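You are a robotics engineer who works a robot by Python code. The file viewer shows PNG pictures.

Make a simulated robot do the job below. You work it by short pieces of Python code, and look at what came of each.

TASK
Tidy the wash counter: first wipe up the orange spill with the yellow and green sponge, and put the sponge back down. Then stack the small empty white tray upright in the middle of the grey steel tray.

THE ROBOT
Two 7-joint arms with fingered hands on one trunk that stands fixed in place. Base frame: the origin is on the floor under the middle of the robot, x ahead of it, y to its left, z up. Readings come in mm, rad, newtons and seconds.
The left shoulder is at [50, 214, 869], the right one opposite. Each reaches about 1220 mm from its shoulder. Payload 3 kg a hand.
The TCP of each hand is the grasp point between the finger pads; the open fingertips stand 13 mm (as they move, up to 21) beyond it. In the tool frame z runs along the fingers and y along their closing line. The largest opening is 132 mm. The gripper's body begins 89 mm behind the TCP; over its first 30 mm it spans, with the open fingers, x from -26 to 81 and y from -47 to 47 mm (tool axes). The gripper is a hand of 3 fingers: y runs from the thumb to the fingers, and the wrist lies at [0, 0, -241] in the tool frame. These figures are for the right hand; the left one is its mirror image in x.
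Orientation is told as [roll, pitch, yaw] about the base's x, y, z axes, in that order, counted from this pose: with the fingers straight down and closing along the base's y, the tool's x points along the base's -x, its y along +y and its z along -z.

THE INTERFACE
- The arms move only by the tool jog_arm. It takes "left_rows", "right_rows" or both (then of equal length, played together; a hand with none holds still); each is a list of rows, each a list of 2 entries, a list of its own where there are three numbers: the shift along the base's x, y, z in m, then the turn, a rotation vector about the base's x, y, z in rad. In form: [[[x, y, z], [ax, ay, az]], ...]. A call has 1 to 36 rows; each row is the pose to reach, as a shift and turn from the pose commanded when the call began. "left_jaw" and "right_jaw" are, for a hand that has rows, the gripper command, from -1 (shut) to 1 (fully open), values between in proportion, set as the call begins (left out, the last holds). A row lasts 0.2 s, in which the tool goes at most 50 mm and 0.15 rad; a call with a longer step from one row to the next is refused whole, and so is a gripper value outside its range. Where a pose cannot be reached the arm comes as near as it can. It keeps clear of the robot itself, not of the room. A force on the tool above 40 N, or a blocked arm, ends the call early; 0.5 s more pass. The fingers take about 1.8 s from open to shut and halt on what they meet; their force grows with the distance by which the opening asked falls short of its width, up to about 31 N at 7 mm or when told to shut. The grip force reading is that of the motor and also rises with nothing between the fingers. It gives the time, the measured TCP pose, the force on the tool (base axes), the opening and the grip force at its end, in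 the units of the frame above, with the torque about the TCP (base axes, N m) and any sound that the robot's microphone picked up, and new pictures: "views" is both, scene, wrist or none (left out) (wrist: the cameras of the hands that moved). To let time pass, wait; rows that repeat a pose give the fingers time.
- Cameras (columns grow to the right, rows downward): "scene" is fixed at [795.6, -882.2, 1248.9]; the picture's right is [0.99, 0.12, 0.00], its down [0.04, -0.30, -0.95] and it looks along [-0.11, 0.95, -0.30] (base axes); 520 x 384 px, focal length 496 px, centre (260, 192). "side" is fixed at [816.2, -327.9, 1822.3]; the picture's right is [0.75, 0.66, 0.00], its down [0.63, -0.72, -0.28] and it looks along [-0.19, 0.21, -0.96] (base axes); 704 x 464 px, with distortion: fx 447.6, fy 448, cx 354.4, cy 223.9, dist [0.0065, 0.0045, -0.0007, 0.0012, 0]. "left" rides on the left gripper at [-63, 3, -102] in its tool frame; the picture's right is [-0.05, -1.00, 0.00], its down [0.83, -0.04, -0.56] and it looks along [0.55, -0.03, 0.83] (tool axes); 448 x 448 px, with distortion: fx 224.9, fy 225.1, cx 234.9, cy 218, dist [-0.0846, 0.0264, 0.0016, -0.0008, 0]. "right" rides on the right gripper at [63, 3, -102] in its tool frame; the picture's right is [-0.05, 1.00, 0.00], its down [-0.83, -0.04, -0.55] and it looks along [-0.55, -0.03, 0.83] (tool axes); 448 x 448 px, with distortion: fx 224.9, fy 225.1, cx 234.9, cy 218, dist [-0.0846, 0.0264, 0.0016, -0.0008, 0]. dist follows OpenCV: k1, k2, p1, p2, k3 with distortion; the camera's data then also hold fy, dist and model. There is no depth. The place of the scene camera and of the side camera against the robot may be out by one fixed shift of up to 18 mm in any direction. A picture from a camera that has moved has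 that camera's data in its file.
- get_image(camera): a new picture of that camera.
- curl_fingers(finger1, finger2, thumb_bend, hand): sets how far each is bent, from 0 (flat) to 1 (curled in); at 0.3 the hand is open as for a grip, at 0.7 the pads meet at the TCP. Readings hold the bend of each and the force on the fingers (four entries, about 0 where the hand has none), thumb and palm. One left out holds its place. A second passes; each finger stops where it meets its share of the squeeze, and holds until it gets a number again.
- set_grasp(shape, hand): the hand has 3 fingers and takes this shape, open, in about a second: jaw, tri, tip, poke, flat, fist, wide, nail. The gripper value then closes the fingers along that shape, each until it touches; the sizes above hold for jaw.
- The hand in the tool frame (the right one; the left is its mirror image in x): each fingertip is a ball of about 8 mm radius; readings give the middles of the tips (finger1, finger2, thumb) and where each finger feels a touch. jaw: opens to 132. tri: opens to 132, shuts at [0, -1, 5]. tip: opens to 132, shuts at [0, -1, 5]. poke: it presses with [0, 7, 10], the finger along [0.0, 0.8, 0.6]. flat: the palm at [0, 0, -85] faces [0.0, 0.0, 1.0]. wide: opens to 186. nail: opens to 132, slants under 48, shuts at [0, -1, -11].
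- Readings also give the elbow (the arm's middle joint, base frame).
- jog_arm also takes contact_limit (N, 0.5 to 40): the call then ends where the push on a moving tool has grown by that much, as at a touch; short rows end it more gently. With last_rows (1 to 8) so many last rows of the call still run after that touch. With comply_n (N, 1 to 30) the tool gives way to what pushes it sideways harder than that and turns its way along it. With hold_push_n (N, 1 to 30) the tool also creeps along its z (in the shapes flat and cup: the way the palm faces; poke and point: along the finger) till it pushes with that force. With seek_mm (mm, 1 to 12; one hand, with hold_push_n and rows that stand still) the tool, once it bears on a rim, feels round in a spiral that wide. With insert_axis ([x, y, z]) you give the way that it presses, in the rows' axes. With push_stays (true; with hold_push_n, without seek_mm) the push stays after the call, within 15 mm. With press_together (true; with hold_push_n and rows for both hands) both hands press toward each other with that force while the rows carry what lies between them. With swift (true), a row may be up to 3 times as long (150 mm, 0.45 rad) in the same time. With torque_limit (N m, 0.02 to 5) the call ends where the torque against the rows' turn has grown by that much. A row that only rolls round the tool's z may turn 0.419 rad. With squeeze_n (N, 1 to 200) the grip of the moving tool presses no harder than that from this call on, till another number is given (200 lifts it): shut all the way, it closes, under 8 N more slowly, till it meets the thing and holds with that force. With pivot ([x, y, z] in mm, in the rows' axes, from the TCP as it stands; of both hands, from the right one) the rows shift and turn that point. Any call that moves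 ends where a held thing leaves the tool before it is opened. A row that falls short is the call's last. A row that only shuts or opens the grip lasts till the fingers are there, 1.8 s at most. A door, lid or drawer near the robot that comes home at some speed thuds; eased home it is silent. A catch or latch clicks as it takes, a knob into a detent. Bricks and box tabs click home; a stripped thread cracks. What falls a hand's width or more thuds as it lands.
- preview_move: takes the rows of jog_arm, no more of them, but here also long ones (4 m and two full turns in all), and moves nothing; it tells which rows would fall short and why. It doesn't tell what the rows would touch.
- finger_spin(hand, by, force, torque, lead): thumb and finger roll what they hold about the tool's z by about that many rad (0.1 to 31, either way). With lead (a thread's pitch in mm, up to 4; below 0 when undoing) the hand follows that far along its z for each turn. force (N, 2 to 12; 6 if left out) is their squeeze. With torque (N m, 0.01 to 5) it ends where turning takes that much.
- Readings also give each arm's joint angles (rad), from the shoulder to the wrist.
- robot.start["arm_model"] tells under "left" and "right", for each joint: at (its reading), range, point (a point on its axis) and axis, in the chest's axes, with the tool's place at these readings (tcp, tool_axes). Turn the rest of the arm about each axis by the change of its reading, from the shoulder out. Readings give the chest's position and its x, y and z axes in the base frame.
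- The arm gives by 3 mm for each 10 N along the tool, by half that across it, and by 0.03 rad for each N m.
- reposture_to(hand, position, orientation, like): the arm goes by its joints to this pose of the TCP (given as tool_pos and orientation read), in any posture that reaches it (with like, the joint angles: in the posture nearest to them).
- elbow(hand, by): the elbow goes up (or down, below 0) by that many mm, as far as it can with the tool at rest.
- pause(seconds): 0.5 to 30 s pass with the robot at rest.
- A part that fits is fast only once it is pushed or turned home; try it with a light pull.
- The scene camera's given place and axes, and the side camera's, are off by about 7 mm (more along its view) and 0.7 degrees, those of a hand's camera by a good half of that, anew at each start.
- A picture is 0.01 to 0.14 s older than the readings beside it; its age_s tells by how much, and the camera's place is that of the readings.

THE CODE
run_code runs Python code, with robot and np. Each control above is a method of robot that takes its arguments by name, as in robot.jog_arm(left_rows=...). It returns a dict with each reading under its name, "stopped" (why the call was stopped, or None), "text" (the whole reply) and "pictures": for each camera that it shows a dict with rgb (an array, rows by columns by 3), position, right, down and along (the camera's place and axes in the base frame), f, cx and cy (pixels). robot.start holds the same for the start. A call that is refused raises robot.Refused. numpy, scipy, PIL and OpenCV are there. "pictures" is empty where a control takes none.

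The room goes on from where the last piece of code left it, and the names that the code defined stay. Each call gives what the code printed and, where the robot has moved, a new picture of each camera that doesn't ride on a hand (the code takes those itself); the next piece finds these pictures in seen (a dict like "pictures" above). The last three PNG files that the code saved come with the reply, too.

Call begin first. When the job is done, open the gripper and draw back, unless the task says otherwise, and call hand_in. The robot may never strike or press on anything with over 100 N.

Request:
begin()

```text
The code runs in /workdir/runs/start0.
t: 0.0
left_tool_pos: [520.6, 115.2, 1169.7]
left_orientation: [0.0, 0.001, -0.25]
left_ft_force: [0.1, -0.2, -0.4]
left_torque: [-0.01, 0.03, -0.02]
left_opening: 131.9
left_grasp_force: 0.1
left_shape: jaw
left_bend: [0.3, 0.3, 0.3]
left_finger forces: [0.0, 0.1, 0.0, 0.0, 0.1, 0.0]
left_fingertips: [[-12.2, 74.5, 4.7], [11.9, 73.7, 5.0], [0.4, -75.1, 4.5]]
left_joint angles: [-0.206, 0.079, 0.0, 0.288, 0.0, 0.586, 1.527]
left_elbow: [273.4, 166.4, 1476.9]
right_tool_pos: [455.9, -278.2, 1215.3]
right_orientation: [0.0, 0.0, -0.248]
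right_ft_force: [-0.5, 0.7, 0.0]
right_torque: [0.0, 0.0, 0.0]
right_opening: 132.0
right_grasp_force: 0.0
right_shape: jaw
right_bend: [0.3, 0.3, 0.3]
right_finger forces: [0.0, 0.0, 0.1, 0.0, 0.0, 0.0]
right_fingertips: [[12.2, 74.3, 4.2], [-11.7, 74.6, 4.7], [0.4, -74.4, 4.3]]
right_joint angles: [0.147, 0.023, 0.007, 0.304, -0.012, 0.62, -1.473]
right_elbow: [207.3, -241.6, 1503.6]
chest position: [0.5, 0.1, 953.4]
chest axes: [[1.0, 0.0, 0.0], [0.0, 1.0, 0.0], [0.0, 0.0, 1.0]]
at 0 s; pictures: scene, side
```

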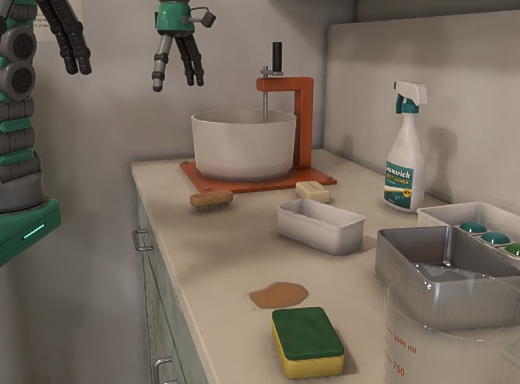

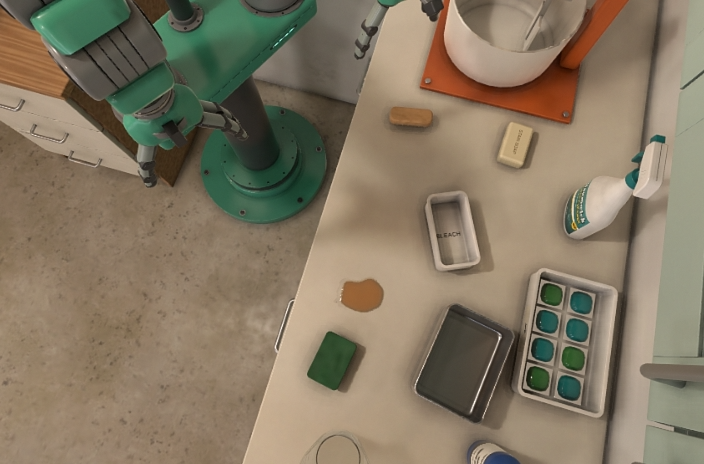

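```python
from PIL import Image
import cv2, json
print(robot.start.keys())
print(robot.start['arm_model'])
P={}
for c in ['scene','side','left','right']:
    r=robot.get_image(camera=c)
    P[c]=r['pictures'][c]
    print(c,{k:v for k,v in P[c].items() if k!='rgb'})
def save(p,name,s=2,box=None):
    im=p['rgb'] if isinstance(p,dict) else p
    im=np.array(im).astype(np.uint8)
    if box: im=im[box[1]:box[3],box[0]:box[2]]
    Image.fromarray(im).resize((int(im.shape[1]*s),int(im.shape[0]*s)),Image.BICUBIC).save(name)
save(P['side'],'side.png',2)
save(P['scene'],'scene.png',2.5)
save(np.hstack([P['left']['rgb'],P['right']['rgb']]),'w.png',1.6)
```

```text
dict_keys(['stopped', 'text', 't', 'left_tool_pos', 'left_orientation', 'left_ft_force', 'left_torque', 'left_opening', 'left_grasp_force', 'left_shape', 'left_bend', 'left_finger forces', 'left_fingertips', 'left_joint angles', 'left_elbow', 'right_tool_pos', 'right_orientation', 'right_ft_force', 'right_torque', 'right_opening', 'right_grasp_force', 'right_shape', 'right_bend', 'right_finger forces', 'right_fingertips', 'right_joint angles', 'right_elbow', 'chest position', 'chest axes', 'pictures', 'arm_model'])
{'left': {'at': [-0.20665, 0.07802, 0.00017, 0.28763, -0.00052, 0.58556, 1.52804], 'range': [[-2.46091, 2.46091], [-0.41888, 0.64577], [-0.62832, 0.62832], [-0.29671, 0.64577], [-2.86234, 2.86234], [-0.68068, 0.68068], [-3.00197, 3.00197]], 'point': [[50.0, 213.8, -85.0], [67.3, 210.1, 150.4], [101.7, 202.9, 297.8], [275.5, 166.6, 524.0], [348.4, 151.3, 538.0], [520.7, 115.2, 457.5], [520.7, 115.2, 397.5]], 'axis': [[0.0, 0.0, 1.0], [0.6158, 2.9361, 0.0], [-1.904, 0.3993, 0.464], [0.8206, 3.9149, -0.002], [-0.9619, 0.2015, -0.185], [0.6152, 2.9362, 0.0], [-0.0001, 0.0, 1.0]], 'slides': [False, False, False,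 False, False, False, False], 'tcp': [520.7, 115.2, 216.1], 'tool_axes': [[-0.9691, 0.2467, -0.0001], [0.2467, 0.9691, 0.0], [0.0001, 0.0, -1.0]]}, 'right': {'at': [0.14696, 0.02304, 0.00611, 0.30404, -0.01257, 0.61907, -1.47358], 'range': [[-2.46091, 2.46091], [-0.41888, 0.64577], [-0.62832, 0.62832], [-0.29671, 0.64577], [-2.86234, 2.86234], [-0.68068, 0.68068], [-3.00197, 3.00197]], 'point': [[50.0, -213.7, -85.0], [55.2, -214.5, 151.4], [65.4, -216.5, 302.6], [206.7, -240.6, 549.9], [278.5, -251.6, 571.2], [454.8, -278.5, 503.2], [454.8, -278.5, 443.2]], 'axis': [[0.0, 0.0, -1.0], [0.4395, 2.9676, 0.0], [1.9737, -0.2923, -0.138], [0.5894, 3.956, 0.0492], [0.9484, -0.1448, 0.282], [0.4526, 2.9657, 0.0006], [-0.0007, 0.0003, -1.0]], 'slides': [False, False, False, False, False, False, False], 'tcp': [454.6, -278.4, 261.9], 'tool_axes': [[-0.9692, 0.2461, 0.0008], [0.2461, 0.9692, 0.0001], [-0.0007, 0.0003, -1.0]]}}
scene {'position': array([ 795.6, -882.2, 1248.9]), 'right': array([0.9929, 0.1187, 0.    ]), 'down': array([ 0.0358, -0.2998, -0.9533]), 'along': array([-0.1132,  0.9466, -0.3019]), 'f': 496.5, 'cx': 260.0, 'cy': 192.0, 'age_s': 0.054}
side {'position': array([ 816.2, -327.9, 1822.3]), 'right': array([0.7542, 0.6567, 0.    ]), 'down': array([ 0.6297, -0.7232, -0.2837]), 'along': array([-0.1863,  0.214 , -0.9589]), 'f': 447.6, 'cx': 354.4, 'cy': 223.9, 'fy': 448.0, 'dist': array([ 0.0065,  0.0045, -0.0007,  0.0012,  0.    ]), 'model': 'radial', 'age_s': 0.036}
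left {'position': array([ 582.5,  103. , 1272.3]), 'right': array([-0.197 , -0.9804, -0.0014]), 'down': array([-0.8152,  0.163 ,  0.5558]), 'along': array([-0.5447,  0.1106, -0.8314]), 'f': 224.9, 'cx': 234.9, 'cy': 218.0, 'fy': 225.1, 'dist': array([-0.0846,  0.0264,  0.0016, -0.0008,  0.    ]), 'model': 'radial', 'age_s': 0.038}
right {'position': array([ 392.7, -260.7, 1317.3]), 'right': array([2.950e-01, 9.555e-01, 2.000e-04]), 'down': array([ 0.7956, -0.2458,  0.5537]), 'along': array([ 0.5292, -0.1631, -0.8327]), 'f': 224.9, 'cx': 234.9, 'cy': 218.0, 'fy': 225.1, 'dist': array([-0.0846,  0.0264,  0.0016, -0.0008,  0.    ]), 'model': 'radial', 'age_s': 0.043}
at 0 s; pictures: side.png, scene.png, w.png
```

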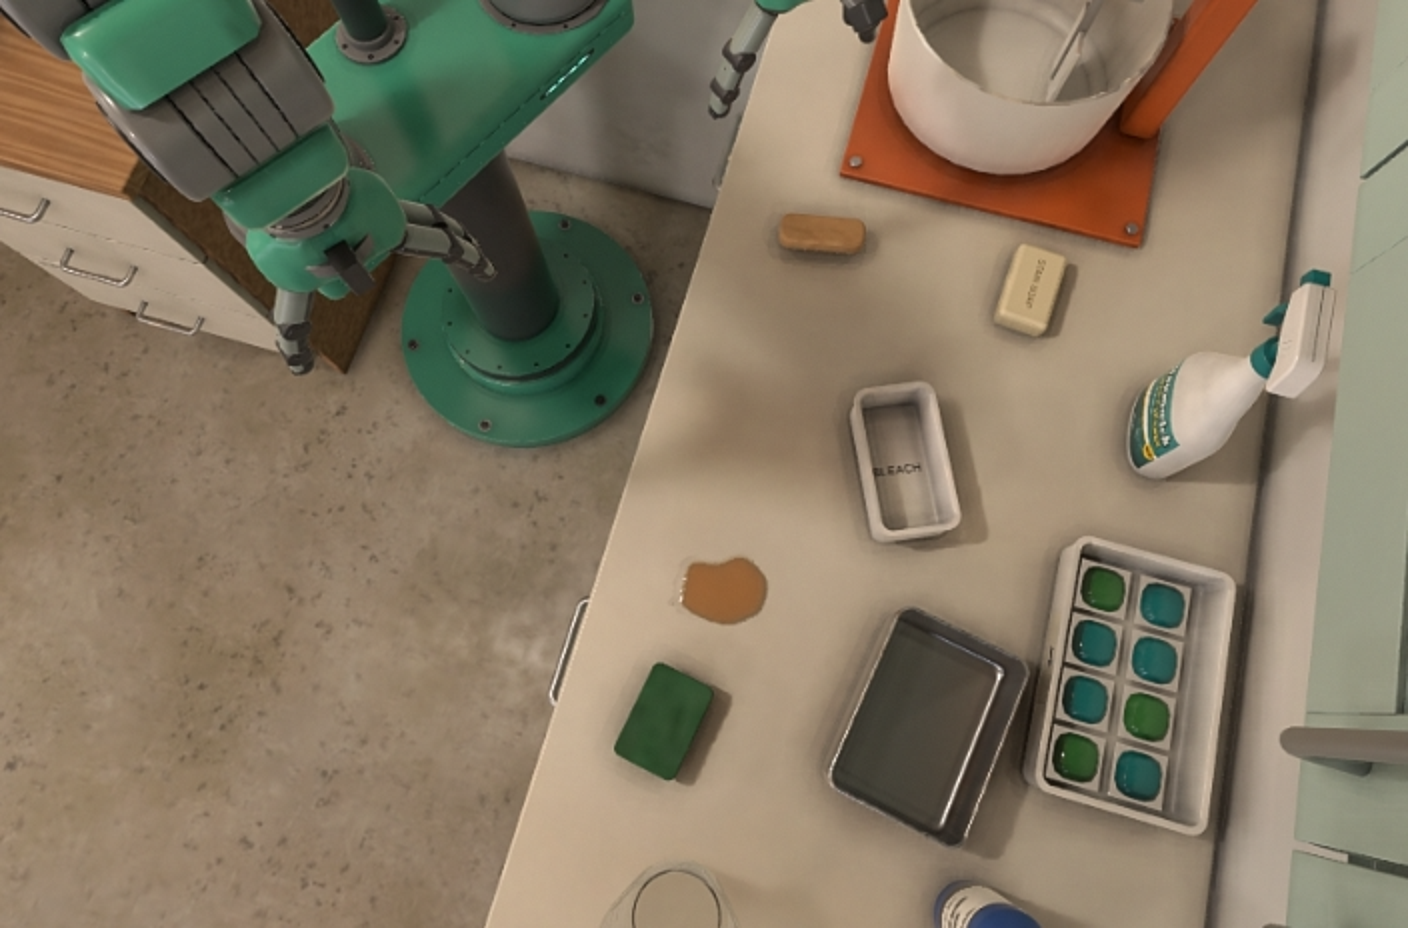

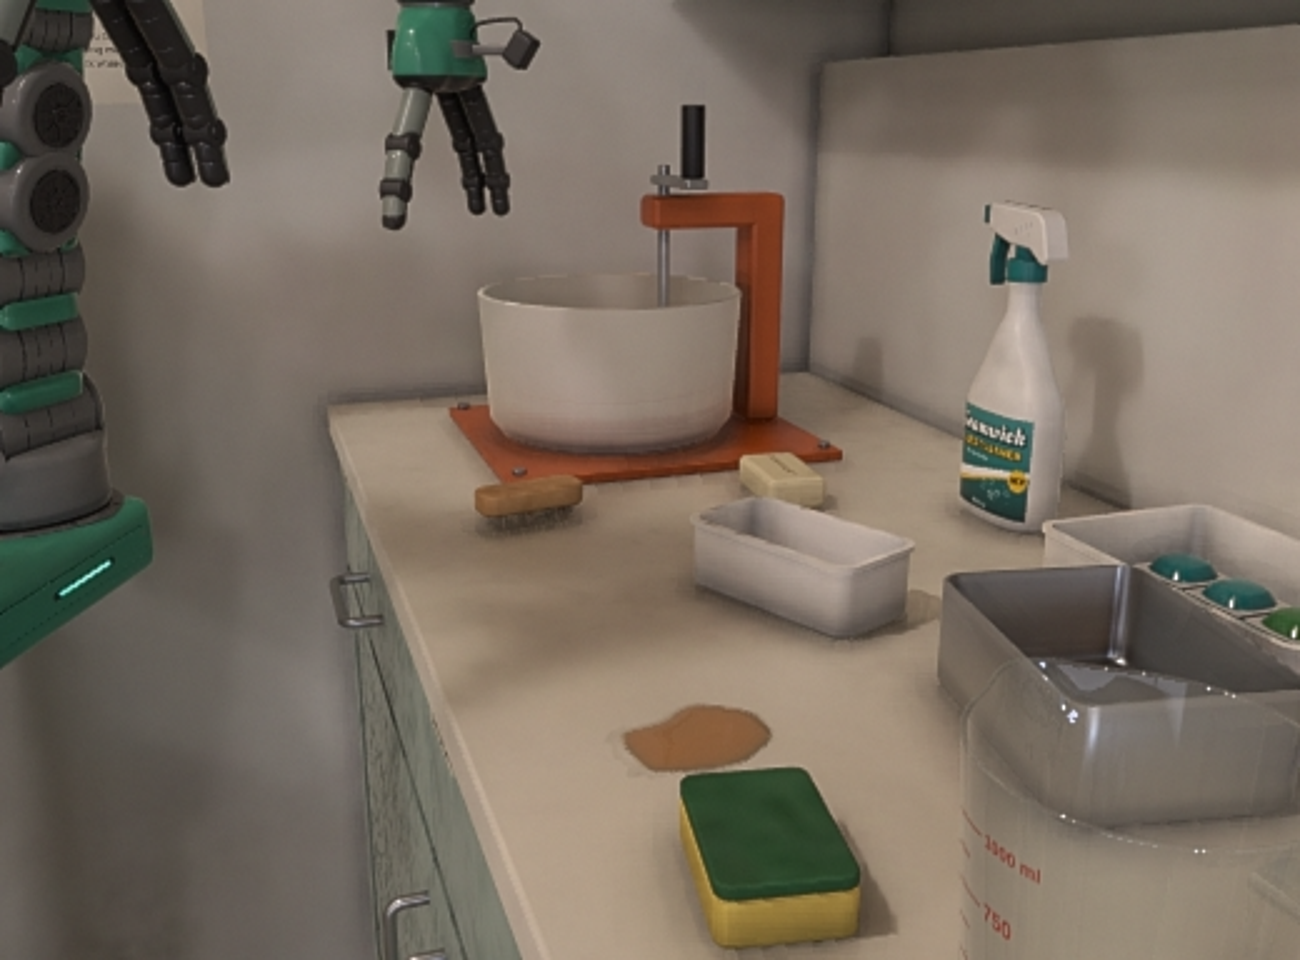

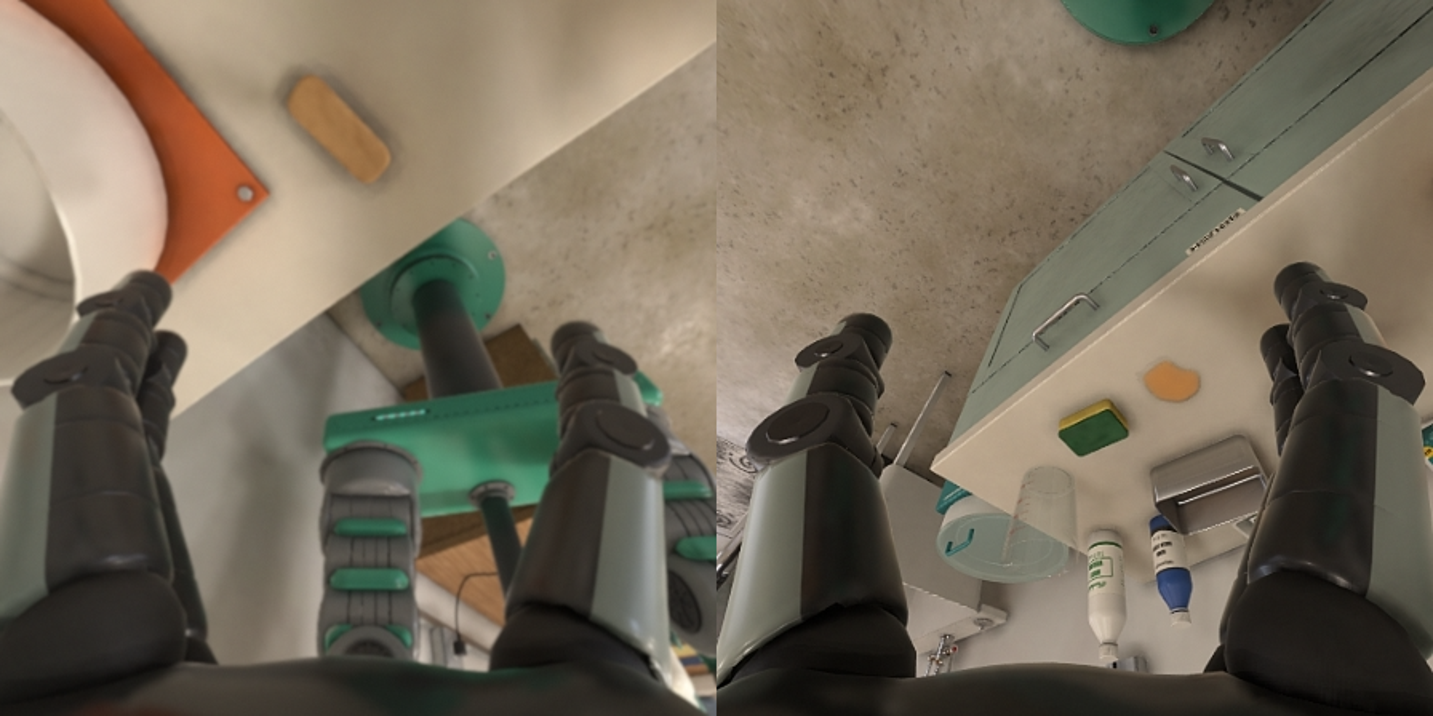

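```python
from scipy.spatial.transform import Rotation as Rot
def K(p): return np.array([[p['f'],0,p['cx']],[0,p.get('fy',p['f']),p['cy']],[0,0,1.]])
def Rm(p): return np.array([p['right'],p['down'],p['along']],float)
def ray(p,u,v):
    d=np.array(p.get('dist',np.zeros(5)),float)
    xy=cv2.undistortPointsIter(np.array([[[u,v]]],float),K(p),d,None,None,(3,100,1e-9))[0,0]
    w=Rm(p).T@np.array([xy[0],xy[1],1.]); return np.array(p['position'],float),w/np.linalg.norm(w)
def proj(p,X):
    X=np.atleast_2d(np.array(X,float)); c=(X-p['position'])@Rm(p).T
    return cv2.projectPoints(c,np.zeros(3),np.zeros(3),K(p),np.array(p.get('dist',np.zeros(5)),float))[0][:,0]
def onz(p,u,v,z):
    o,d=ray(p,u,v); return o+d*(z-o[2])/d[2]
def tri(obs):
    A=np.zeros((3,3));b=np.zeros(3);rs=[]
    for p,u,v in obs:
        o,d=ray(p,u,v);M=np.eye(3)-np.outer(d,d);A+=M;b+=M@o;rs.append((o,M))
    X=np.linalg.solve(A,b); return X.round(1),[round(float(np.linalg.norm(M@(X-o))),1) for o,M in rs]
np.set_printoptions(suppress=True,precision=3,linewidth=150)
S0=P['side'];C0=P['scene'];R0=P['right'];L0=P['left']
def s2(u,v): return (S0,(u+.5)/2-.5,(v+.5)/2-.5)
def c2(u,v): return (C0,(u+.5)/2.5-.5,(v+.5)/2.5-.5)
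def r2(u,v): return (R0,(u+.5)/1.6-.5-448,(v+.5)/1.6-.5)
def l2(u,v): return (L0,(u+.5)/1.6-.5,(v+.5)/1.6-.5)
print('spill',tri([s2(724,591),c2(699,738)]),tri([s2(724,591),c2(699,738),r2(1171,381)]))
print('sponge top',tri([s2(664,720),c2(767,828)]),tri([s2(664,720),c2(767,828),r2(1093,434)]))
print('screw',tri([s2(855,162),c2(519,470)]),tri([s2(855,162),c2(519,470),l2(245,193)]))
print('screw2',tri([s2(1131,229),c2(824,443)]))
for n,a,b in [('sp',(659,660),(678,773)),('sp',(715,688),(803,766)),('sp',(671,783),(862,880)),('sp',(612,749),(714,896)),
  ('wt',(852,392),(690,517)),('wt',(928,380),(757,497)),('wt',(962,526),(915,545)),('wt',(877,543),(843,568)),
  ('st',(910,606),(945,575)),('st',(1032,660),(1128,563)),('st',(825,777),(1075,708))]:
    print(n,tri([s2(*a),c2(*b)]))
```

```text
spill (array([ 746.5, -225.1,  879.7]), [0.6, 0.6]) (array([ 749. , -238.3,  891.8]), [11.9, 4.4, 10.4])
sponge top (array([ 788.2, -361.6,  910.2]), [1.3, 1.3]) (array([ 789.2, -373.5,  923.7]), [12.5, 4.9, 10.8])
screw (array([529.7, 264.3, 889.2]), [2.0, 2.0]) (array([537.4, 249.5, 897.1]), [8.5, 6.6, 9.2])
screw2 (array([829.4, 405.8, 887.3]), [1.6, 1.6])
sp (array([ 744.1, -322.5,  913.6]), [1.3, 1.3])
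sp (array([ 805.6, -306.3,  912.6]), [0.9, 0.9])
sp (array([ 831.6, -400.1,  911.8]), [1.3, 1.3])
sp (array([ 767.3, -414.8,  908.5]), [0.5, 0.5])
wt (array([717.6,  15.4, 934.6]), [1.1, 1.1])
wt (array([768. ,  80.1, 931.4]), [0.4, 0.4])
wt (array([887.3, -23.8, 933.7]), [1.9, 1.9])
wt (array([833.4, -95.8, 941.5]), [1.9, 1.9])
st (array([ 895.8, -126. ,  951.6]), [1.0, 1.0])
st (array([1015.2,  -90.9,  951.7]), [0.9, 0.9])
st (array([ 936.4, -301.2,  951.8]), [4.1, 4.1])
at 0 s; pictures: none, as the robot has not moved
```

```python
RB=np.diag([-1.,1,-1])
last=robot.start
def RofO(o): return Rot.from_euler('xyz',o)
def st(r,h='right'):
    print('t',r['t'],'stop',r['stopped'],'pos',r[h+'_tool_pos'],'ori',r[h+'_orientation'],'F',r[h+'_ft_force'],'T',r[h+'_torque'],'open',r[h+'_opening'],'gf',r[h+'_grasp_force'])
    for l in r['text'].split('\n'):
        if 'sound' in l.lower() or 'heard' in l.lower(): print('  ',l)
def mkrows(pos,ori,h='right',step=35,astep=0.1,hold=0):
    p0=np.array(last[h+'_tool_pos']);o0=last[h+'_orientation']
    d=np.array(pos,float)-p0
    rv=(RofO(ori)*RofO(o0).inv()).as_rotvec() if ori is not None else np.zeros(3)
    n=int(max(1,np.ceil(np.linalg.norm(d)/step),np.ceil(np.linalg.norm(rv)/astep)))
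    rows=[[list(d*i/n/1000),list(rv*i/n)] for i in range(1,n+1)]
    return rows+[rows[-1]]*hold
def jog(rows,h='right',jaw=None,**kw):
    global last
    a={h+'_rows':[[list(map(float,r[0])),list(map(float,r[1]))] for r in rows]}
    if jaw is not None: a[h+'_jaw']=jaw
    last=robot.jog_arm(**a,**kw); st(last,h); return last
def go(pos,ori=None,h='right',step=35,astep=0.1,hold=0,**kw):
    return jog(mkrows(pos,ori,h,step,astep,hold),h,**kw)
def prev(pos,ori,h='right'):
    rows=mkrows(pos,ori,h,50,0.15)
    r=robot.preview_move(**{h+'_rows':[[list(map(float,r[0])),list(map(float,r[1]))] for r in rows]}); print(r['text'])
def pic(c): return robot.get_image(camera=c)['pictures'][c]
prev([680,-280,1130],[0,0,0.26])
prev([790,-365,915],[0,0,-1.3])
prev([960,-190,930],[0,0,-1.3])
prev([960,-190,930],[0,0,0.3])
prev([800,0,930],[0,0,0.9])
# upper cabinet
for z in [1350,1400,1450,1500]:
    print(z,onz(S0,650,370,z),onz(S0,660,200,z),onz(S0,645,460,z))
```

```text
every row is in reach
right fingertips at the last pose, as now bent (base frame): [[648.0, -212.0, 1125.0], [671.0, -206.0, 1125.0], [698.0, -353.0, 1126.0]]
every row is in reach
right fingertips at the last pose, as now bent (base frame): [[857.0, -334.0, 910.0], [863.0, -357.0, 910.0], [716.0, -385.0, 911.0]]
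right hand would fall short: row 9, 10, 11, 12 (row 9: joint 6 at its end (1 is at the shoulder); short by 49.0 mm and 0.087 rad; no clear posture reaches the last pose from here; it does with the tool turned by [0.14, -0.506, 0.0] rad about the base axes)
right fingertips at the last pose, as now bent (base frame): [[1027.0, -159.0, 925.0], [1033.0, -182.0, 925.0], [886.0, -210.0, 926.0]]
right hand would fall short: row 9, 10, 11, 12 (row 9: joint 6 at its end (1 is at the shoulder); short by 50.0 mm and 0.052 rad; no clear posture reaches the last pose from here; it does with the tool turned by [0.157, -0.506, 0.0] rad about the base axes)
right fingertips at the last pose, as now bent (base frame): [[925.0, -123.0, 925.0], [948.0, -116.0, 925.0], [981.0, -262.0, 926.0]]
every row is in reach
right fingertips at the last pose, as now bent (base frame): [[733.0, 36.0, 925.0], [748.0, 55.0, 925.0], [857.0, -47.0, 926.0]]
1350 [1046.633 -143.652 1350.   ] [ 962.356   21.144 1350.   ] [1084.388 -217.867 1350.   ]
1400 [1022.238 -163.157 1400.   ] [ 946.883  -15.808 1400.   ] [1055.997 -229.515 1400.   ]
1450 [ 997.844 -182.663 1450.   ] [ 931.41   -52.759 1450.   ] [1027.605 -241.164 1450.   ]
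1500 [ 973.449 -202.168 1500.   ] [ 915.938  -89.711 1500.   ] [ 999.213 -252.813 1500.   ]
at 0 s; pictures: scene, side
```

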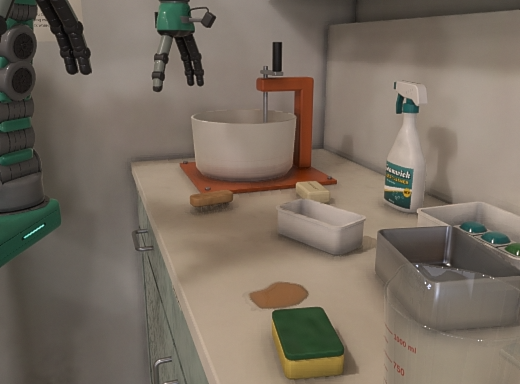

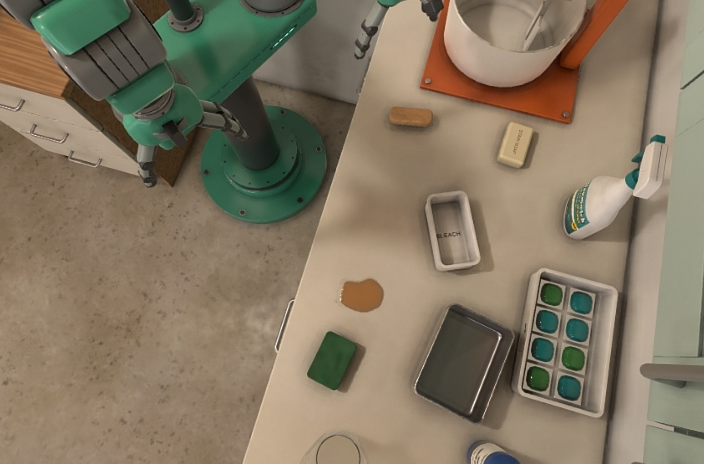

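```python
go([680,-280,1130],[0,0,0.26])
R1=pic('right'); save(R1,'r1.png',2.2)
go([740,-240,1080],[0,0.25,0.26])
R2=pic('right'); save(R2,'r2.png',2.2)
```

```text
t 1.9 stop None pos [682.0, -281.3, 1130.3] ori [-0.002, 0.006, 0.255] F [-0.3, -0.1, 0.2] T [0.0, 0.01, 0.0] open 132.0 gf 0.3
t 2.6 stop None pos [692.3, -274.0, 1122.4] ori [0.003, 0.039, 0.257] F [-0.2, -0.1, -0.5] T [-0.02, 0.01, -0.01] open 132.0 gf 0.1
at 3 s; pictures: scene, side, r1.png, r2.png
```

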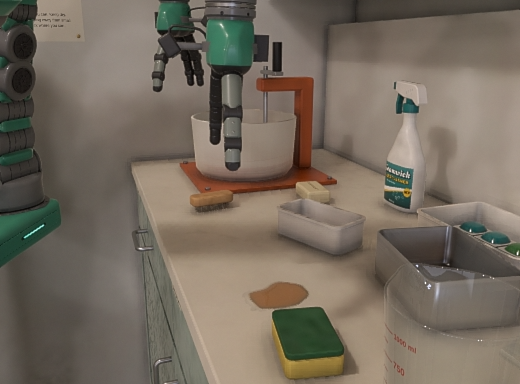

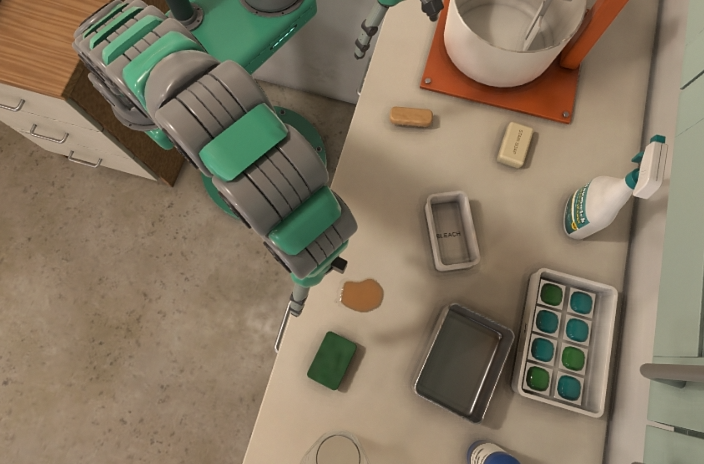

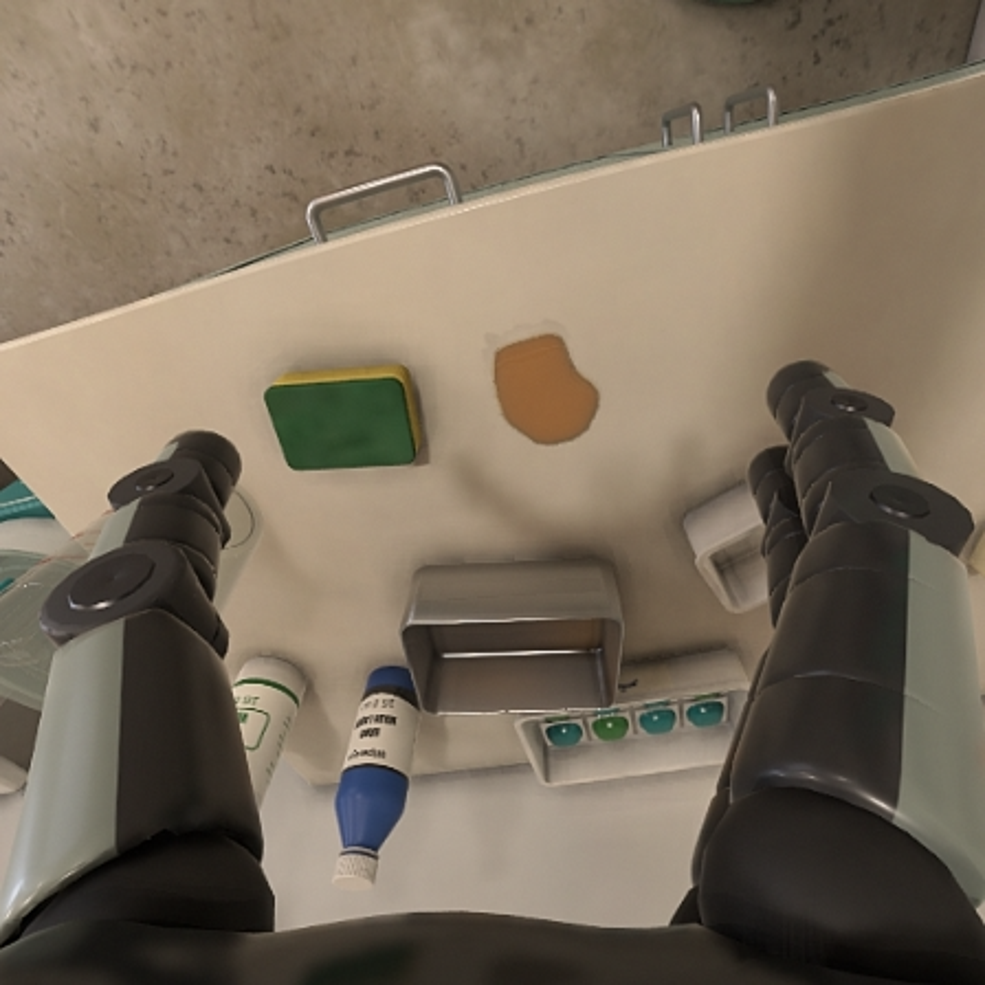

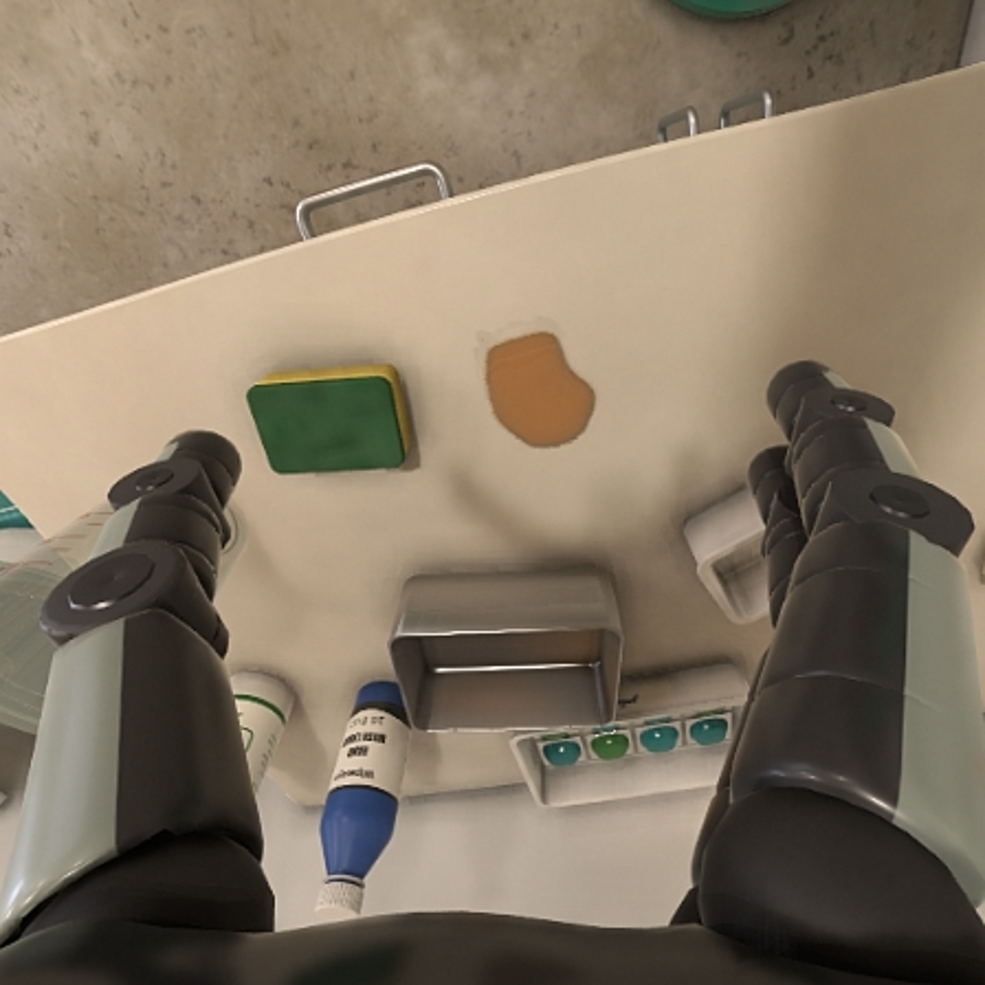

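```python
print(last['text'])
def ok(pos,ori,h='right'):
    rows=mkrows(pos,ori,h,50,0.15)
    r=robot.preview_move(**{h+'_rows':[[list(map(float,r[0])),list(map(float,r[1]))] for r in rows]})
    t=r['text'].split('\n')[0]
    return 'OK' if t.startswith('every') else t[t.find('('):]
for pos,ori in [([790,-365,1050],[0,0,-1.3]),([790,-365,980],[0,0,-1.3]),([790,-365,900],[0,0,-1.3]),([850,-225,905],[0,0,-1.3]),([700,-225,905],[0,0,-1.3]),([750,-225,1000],[0,0,-1.3]),
  ([970,-210,930],[0,-0.2,-1.3]),([970,-210,930],[0,-0.3,0]),([970,-210,930],[0,-0.4,0]),([970,-210,1030],[0,-0.3,0]),([970,-210,1030],[0,-0.4,0]),([970,-210,1030],[0,-0.5,0])]:
    print(pos,ori,ok(pos,ori))
```

```text
t: 2.6
left_tool_pos: [520.6, 115.3, 1169.8]
left_orientation: [0.0, 0.001, -0.25]
left_ft_force: [1.2, -0.1, 0.7]
left_torque: [-0.01, -0.02, 0.01]
left_opening: 131.9
left_grasp_force: 0.1
left_shape: jaw
left_bend: [0.3, 0.3, 0.3]
left_finger forces: [0.1, 0.1, 0.0, 0.0, 0.1, 0.0]
left_fingertips: [[-12.2, 74.5, 4.7], [11.9, 73.7, 5.0], [0.4, -75.1, 4.5]]
left_joint angles: [-0.206, 0.079, 0.0, 0.288, 0.0, 0.585, 1.527]
left_elbow: [278.4, 167.3, 1480.9]
right_tool_pos: [692.3, -274.0, 1122.4]
right_orientation: [0.003, 0.039, 0.257]
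right_ft_force: [-0.2, -0.1, -0.5]
right_torque: [-0.02, 0.01, -0.01]
right_opening: 132.0
right_grasp_force: 0.1
right_shape: jaw
right_bend: [0.3, 0.3, 0.3]
right_finger forces: [0.0, 0.0, 0.0, 0.0, 0.0, 0.0]
right_fingertips: [[12.2, 74.3, 4.2], [-11.7, 74.6, 4.7], [0.4, -74.4, 4.3]]
right_joint angles: [0.035, 0.265, 0.028, 0.084, -0.058, 0.682, -1.929]
right_elbow: [456.8, -248.3, 1382.7]
right hand out of reach, approached as far as the arm can: row 1 (row 1: joint 6 at its end (1 is at the shoulder); short by 14.0 mm and 0.035 rad)
right joints allow a turn about the tool's z of: [4.887, -1.047]
chest position: [0.5, 0.1, 953.4]
chest axes: [[1.0, 0.0, 0.0], [0.0, 1.0, 0.0], [0.0, 0.0, 1.0]]
[790, -365, 1050] [0, 0, -1.3] (row 2: joint 6 at its end (1 is at the shoulder); short by 13.0 mm and 0.14 rad; no clear posture reaches the last pose from here; it does with the tool turned by [0.227, -0.122, 0.0] rad about the base axes)
[790, -365, 980] [0, 0, -1.3] OK
[790, -365, 900] [0, 0, -1.3] OK
[850, -225, 905] [0, 0, -1.3] (row 10: joint 6 at its end (1 is at the shoulder); short by 5.0 mm and 0.017 rad; no clear posture reaches the last pose from here; it does with the tool turned by [0.227, -0.122, 0.0] rad about the base axes)
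[700, -225, 905] [0, 0, -1.3] OK
[750, -225, 1000] [0, 0, -1.3] OK
[970, -210, 930] [0, -0.2, -1.3] (row 4: joint 6 at its end (1 is at the shoulder); short by 31.0 mm and 0.14 rad; no clear posture reaches the last pose from here; it does with the tool turned by [0.14, -0.489, 0.105] rad about the base axes)
[970, -210, 930] [0, -0.3, 0] (row 5: joint 6 at its end (1 is at the shoulder); short by 51.0 mm and 0.052 rad; no clear posture reaches the last pose from here; it does with the tool turned by [0.175, -0.192, 0.052] rad about the base axes)
[970, -210, 930] [0, -0.4, 0] (row 6: the arm can't take that pose from this posture; short by 16.0 mm and 0.017 rad; no clear posture reaches the last pose from here; it does with the tool turned by [0.175, -0.192, 0.07] rad about the base axes)
[970, -210, 1030] [0, -0.3, 0] (row 1: joint 6 at its end (1 is at the shoulder); short by 14.0 mm and 0.017 rad; no clear posture reaches the last pose from here; it does with the tool turned by [0.0, -0.262, 0.0] rad about the base axes)
[970, -210, 1030] [0, -0.4, 0] (row 4: joint 6 at its end (1 is at the shoulder); short by 53.0 mm and 0.087 rad; no clear posture reaches the last pose from here; it does with the tool turned by [0.175, -0.192, 0.07] rad about the base axes)
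[970, -210, 1030] [0, -0.5, 0] (row 5: the arm can't take that pose from this posture; short by 26.0 mm and 0.052 rad; no clear posture reaches the last pose from here; it does with the tool turned by [0.157, -0.192, 0.087] rad about the base axes)
at 3 s; pictures: scene, side
```

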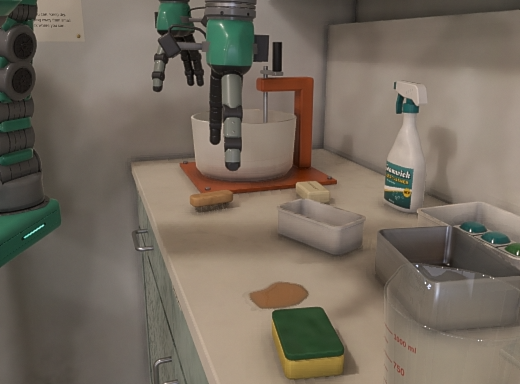

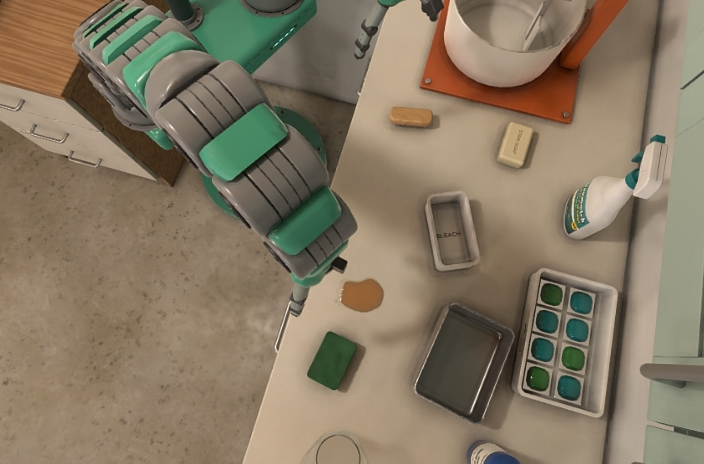

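```python
def O(yaw,tilt=0,az=0):
    # tilt: fingers lean toward azimuth az
    ax=np.array([np.sin(az),-np.cos(az),0])
    return (Rot.from_rotvec(ax*tilt)*Rot.from_euler('z',yaw)).as_euler('xyz')
def pathrows(wps,h='right',step=35,astep=0.1):
    p0=np.array(last[h+'_tool_pos']);r0=RofO(last[h+'_orientation'])
    p=p0.copy();r=r0;rows=[]
    for pos,ori in wps:
        pos=np.array(pos,float);r1=RofO(ori) if ori is not None else r
        d=pos-p;rv=(r1*r.inv()).as_rotvec()
        n=int(max(1,np.ceil(np.linalg.norm(d)/step),np.ceil(np.linalg.norm(rv)/astep)))
        for i in range(1,n+1):
            rows.append([list(map(float,(p+d*i/n-p0)/1000)),list(map(float,(Rot.from_rotvec(rv*i/n)*r*r0.inv()).as_rotvec()))])
        p=pos;r=r1
    return rows
def okp(wps,h='right'):
    rows=pathrows(wps,h,50,0.15)
    t=robot.preview_move(**{h+'_rows':rows})['text'].split('\n')[0]
    return 'OK' if t.startswith('every') else f'n={len(rows)} '+t[t.find('('):]
for z in [930,1030]:
  for tilt in [0.3,0.4,0.5,0.6,0.7]:
    print(z,tilt,okp([([750,-220,1030],O(0,tilt)),([970,-210,z],O(0,tilt))]))
```

```text
930 0.3 n=8 (row 7: the arm can't take that pose from this posture; short by 11.0 mm and 0.0 rad; no clear posture reaches the last pose from here; it does with the tool turned by [0.175, -0.192, 0.052] rad about the base axes)
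930 0.4 n=9 (row 9: the arm can't take that pose from this posture; short by 17.0 mm and 0.0 rad; no clear posture reaches the last pose from here; it does with the tool turned by [0.175, -0.192, 0.07] rad about the base axes)
930 0.5 OK
930 0.6 OK
930 0.7 OK
1030 0.3 n=8 (row 7: the arm can't take that pose from this posture; short by 37.0 mm and 0.0 rad; no clear posture reaches the last pose from here; it does with the tool turned by [0.0, -0.262, 0.0] rad about the base axes)
1030 0.4 n=9 (row 8: the arm can't take that pose from this posture; short by 3.0 mm and 0.0 rad; no clear posture reaches the last pose from here; it does with the tool turned by [0.175, -0.192, 0.07] rad about the base axes)
1030 0.5 n=9 (row 9: the arm can't take that pose from this posture; short by 15.0 mm and 0.0 rad; no clear posture reaches the last pose from here; it does with the tool turned by [0.157, -0.192, 0.087] rad about the base axes)
1030 0.6 OK
1030 0.7 OK
at 3 s; pictures: scene, side
```

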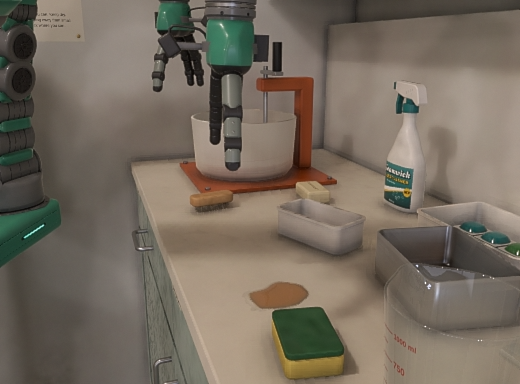

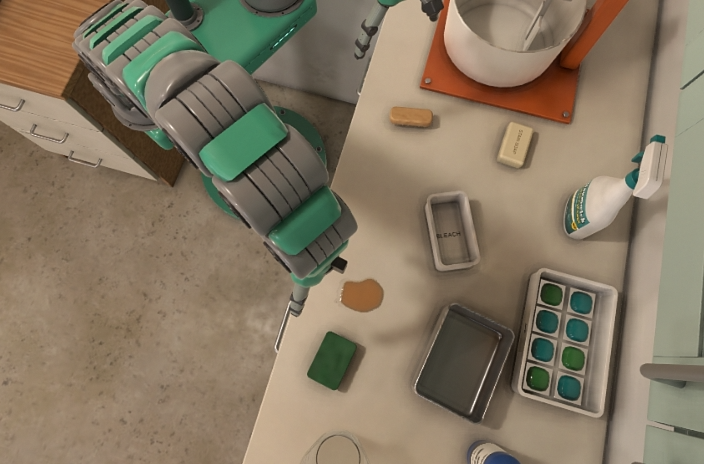

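```python
def path(wps,h='right',step=35,astep=0.1,hold=0,**kw):
    rows=pathrows(wps,h,step,astep); rows+= [rows[-1]]*hold
    r=jog(rows,h,**kw)
    for l in r['text'].split('\n'):
        if 'reach' in l or 'short' in l: print('  !!',l)
    return r
path([([700,-290,1050],O(0.26))],hold=1)
R3=pic('right'); save(R3,'r3.png',2.2)
path([([740,-270,1020],O(-1.3))],hold=1)
R4=pic('right'); save(R4,'r4.png',2.2)
```

```text
t 3.9 stop None pos [695.4, -288.2, 1046.9] ori [-0.002, 0.006, 0.263] F [0.0, 0.2, 0.1] T [0.0, -0.01, 0.0] open 132.0 gf 0.1
t 7.7 stop None pos [741.5, -269.4, 1021.9] ori [-0.001, -0.002, -1.298] F [-0.5, -0.4, -0.5] T [0.04, 0.03, -0.01] open 132.0 gf 0.0
at 8 s; pictures: scene, side, r3.png, r4.png
```

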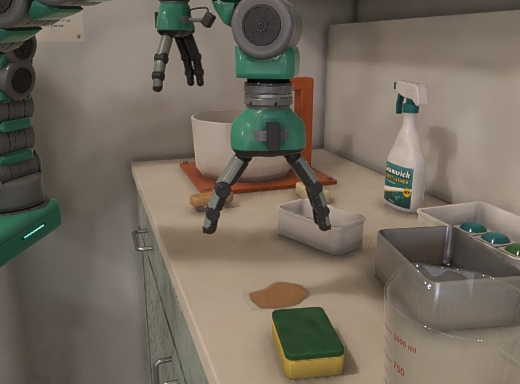

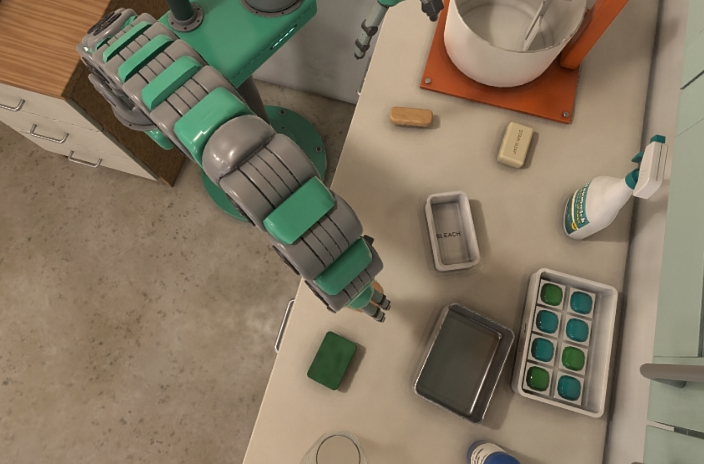

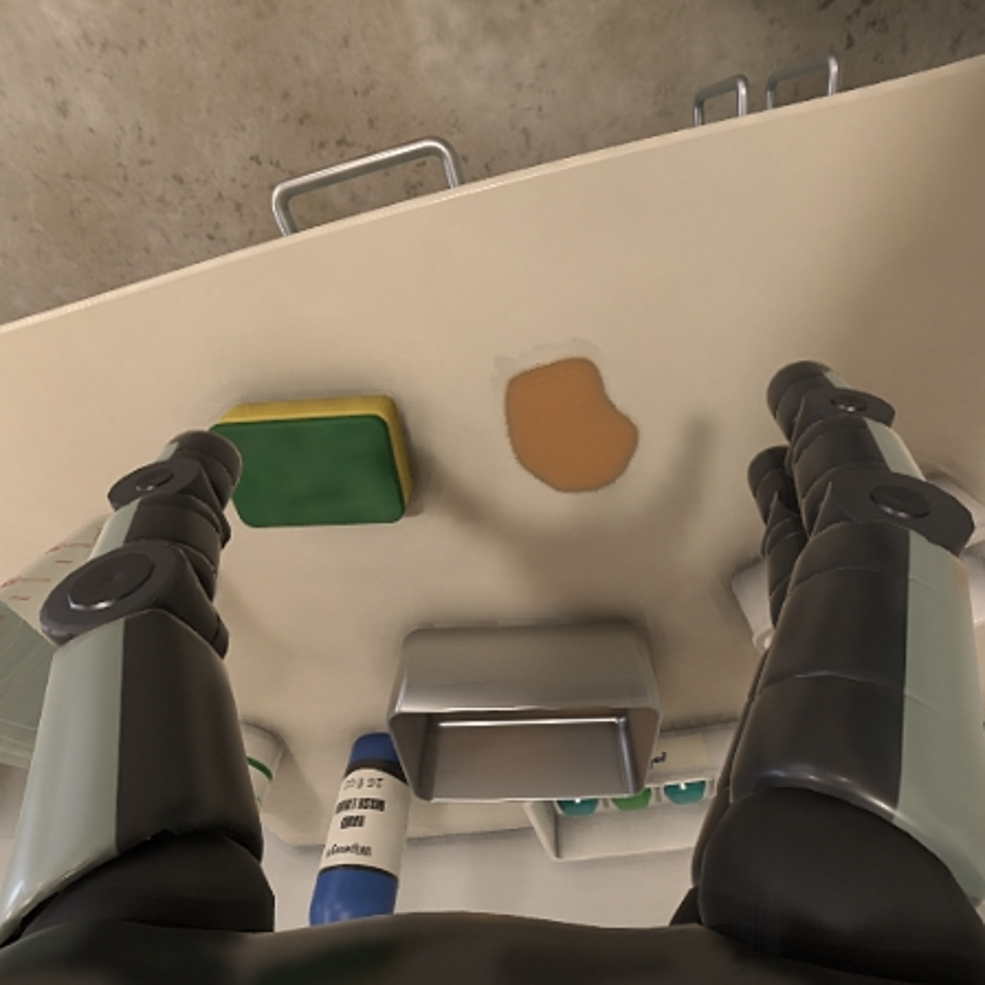

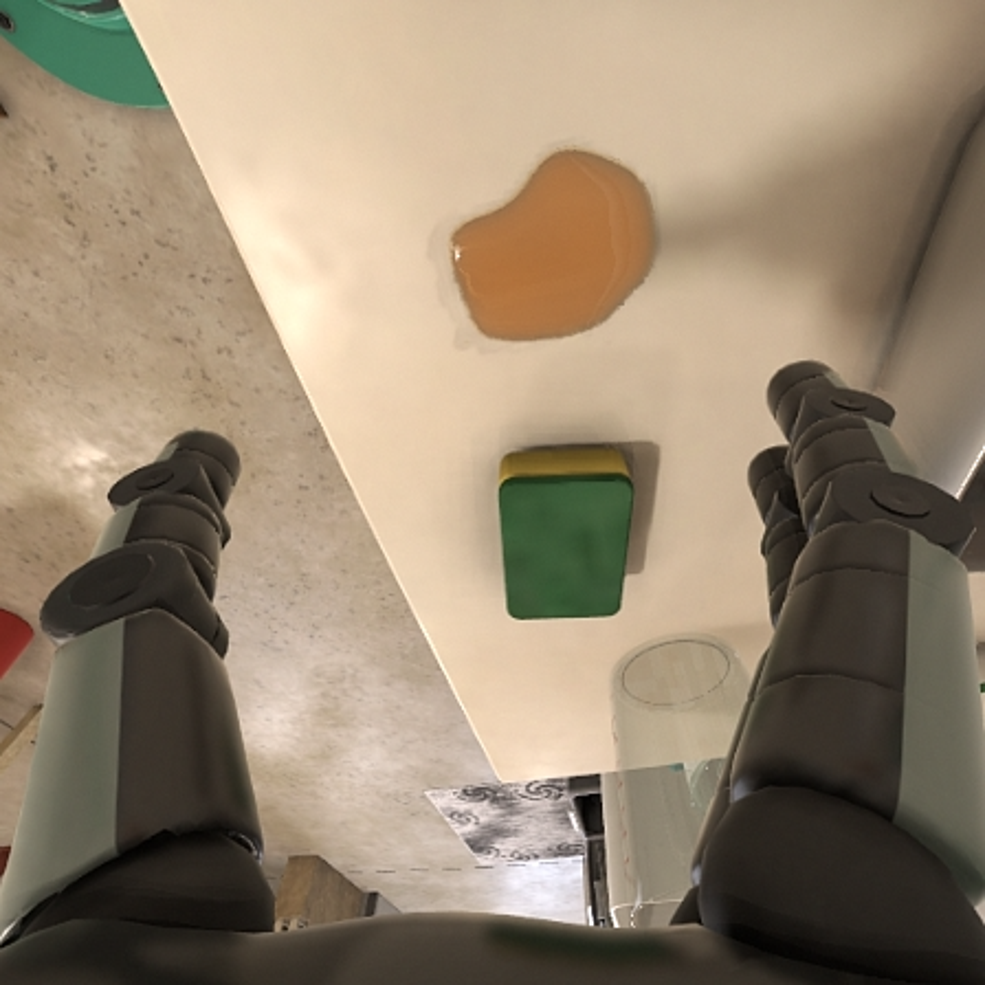

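```python
from scipy import ndimage as ndi
def ortho(p,z,x0,x1,y0,y1,res=1.):
    xs=np.arange(x0,x1,res);ys=np.arange(y1,y0,-res)
    X,Y=np.meshgrid(xs,ys);pts=np.stack([X,Y,np.full_like(X,z)],-1).reshape(-1,3)
    uv=proj(p,pts).reshape(len(ys),len(xs),2).astype(np.float32)
    return cv2.remap(np.array(p['rgb']).astype(np.uint8),uv[...,0],uv[...,1],cv2.INTER_CUBIC),X,Y
def big(m):
    l,n=ndi.label(m)
    if n==0: return m
    return ndi.binary_fill_holes(l==np.argmax(np.bincount(l.ravel())[1:])+1)
def green(im):
    im=im.astype(float);return big((im[...,1]>im[...,0]*1.2))
def orange(im):
    h=cv2.cvtColor(im,cv2.COLOR_RGB2HSV);return big((h[...,1]>125)&(h[...,0]<17))
for z in [905,915,925]:
  for n,p in [('R0',R0),('R1',R1),('R2',R2),('R4',R4),('S',S0),('C',C0)]:
    im,X,Y=ortho(p,z,700,880,-460,-280,0.5);m=green(im)
    r=cv2.minAreaRect(np.stack([X[m],Y[m]],-1).astype(np.float32))
    print('sponge',z,n,np.round(r[0],1),np.round(r[1],1),round(r[2],1))
for z in [875,885,895]:
  for n,p in [('R0',R0),('R1',R1),('R3',R3),('R4',R4),('S',S0),('C',C0)]:
    im,X,Y=ortho(p,z,680,820,-295,-160,0.5);m=orange(im)
    if m.any(): print('spill',z,n,X[m].mean().round(1),Y[m].mean().round(1),X[m].min(),X[m].max(),Y[m].min(),Y[m].max())
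```

```text
sponge 905 R0 [ 815.1 -390. ] [ 69.4 100.8] 15.4
sponge 905 R1 [ 811.9 -390. ] [ 70.8 103.4] 14.9
sponge 905 R2 [ 811.6 -390.5] [ 70.8 104.1] 15.1
sponge 905 R4 [ 799.  -397.8] [ 72.9 111.1] 14.9
sponge 905 S [ 786.9 -362. ] [65.1 95.2] 15.1
sponge 905 C [ 788.6 -353.6] [ 68.8 104.8] 15.8
sponge 915 R0 [ 804.9 -386.8] [67.8 98.4] 15.5
sponge 915 R1 [ 806.1 -387. ] [ 68.5 100.3] 15.2
sponge 915 R2 [ 806.  -387.3] [ 68.6 100.8] 15.0
sponge 915 R4 [ 795.7 -389.2] [ 69.6 105.9] 14.9
sponge 915 S [ 787.4 -361.5] [64.5 94.3] 15.4
sponge 915 C [ 788.8 -368.9] [ 66.7 101.6] 15.8
sponge 925 R0 [ 794.6 -383.7] [66.1 95.9] 15.3
sponge 925 R1 [ 800.3 -384.1] [66.4 97.2] 15.2
sponge 925 R2 [ 800.5 -384. ] [66.4 97.6] 15.1
sponge 925 R4 [ 792.4 -380.6] [ 66.2 100.8] 14.6
sponge 925 S [ 787.7 -361.2] [63.7 93.1] 15.5
sponge 925 C [ 789.  -384.2] [64.6 99. ] 15.8
spill 875 R0 772.6 -246.5 729.5 812.5 -285.5 -206.0
spill 875 R1 767.8 -243.2 722.0 810.5 -285.0 -200.5
spill 875 R3 768.6 -240.9 722.0 812.0 -283.5 -197.5
spill 875 R4 753.0 -244.7 706.0 796.5 -288.0 -200.0
spill 875 S 746.1 -223.6 702.5 786.5 -263.0 -183.5
spill 875 C 745.5 -216.2 703.5 783.0 -253.5 -178.5
spill 885 R0 764.0 -246.8 722.0 803.0 -285.0 -207.5
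spill 885 R1 763.7 -244.6 719.0 805.5 -285.0 -203.0
spill 885 R3 763.6 -243.2 718.5 805.5 -284.0 -201.5
spill 885 R4 752.0 -243.3 707.0 794.0 -285.0 -200.5
spill 885 S 746.8 -224.7 703.5 786.5 -263.5 -185.0
spill 885 C 746.8 -234.1 706.0 783.5 -270.5 -197.5
spill 895 R0 755.4 -247.2 714.5 793.5 -284.5 -208.5
spill 895 R1 759.6 -246.0 716.5 800.0 -285.5 -205.5
spill 895 R3 758.7 -245.4 715.5 799.0 -284.5 -205.5
spill 895 R4 751.0 -241.9 707.5 791.5 -281.5 -201.0
spill 895 S 747.5 -225.8 705.0 787.0 -264.5 -186.5
spill 895 C 748.2 -251.8 708.5 784.0 -287.5 -216.0
at 8 s; pictures: none, as the robot has not moved
```

```python
YS=np.radians(15.1-90)
path([([795,-380,975],O(YS))],hold=2,jaw=0.6)
print(last['right_fingertips'])
R5=pic('right'); save(R5,'r5.png',2.2)
for z in [920,925,930,935]:
    im,X,Y=ortho(R5,z,700,880,-460,-280,0.5);m=green(im)
    r=cv2.minAreaRect(np.stack([X[m],Y[m]],-1).astype(np.float32))
    print('sponge',z,np.round(r[0],1),np.round(r[1],1),round(r[2],1))
```

```text
t 9.3 stop None pos [792.3, -381.4, 977.0] ori [-0.004, -0.004, -1.304] F [-0.5, -0.2, 0.0] T [0.0, 0.02, 0.05] open 103.5 gf 0.1
[[11.6, 59.5, 6.3], [-12.0, 59.1, 5.6], [0.3, -61.9, 4.9]]
sponge 920 [ 792.  -378.4] [ 69.2 101.4] 15.4
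sponge 925 [ 791.6 -376.5] [67.1 98.2] 15.4
sponge 930 [ 791.  -374.7] [64.8 94.9] 15.1
sponge 935 [ 790.7 -372.7] [62.6 91.7] 15.4
at 9 s; pictures: scene, side, r5.png
```

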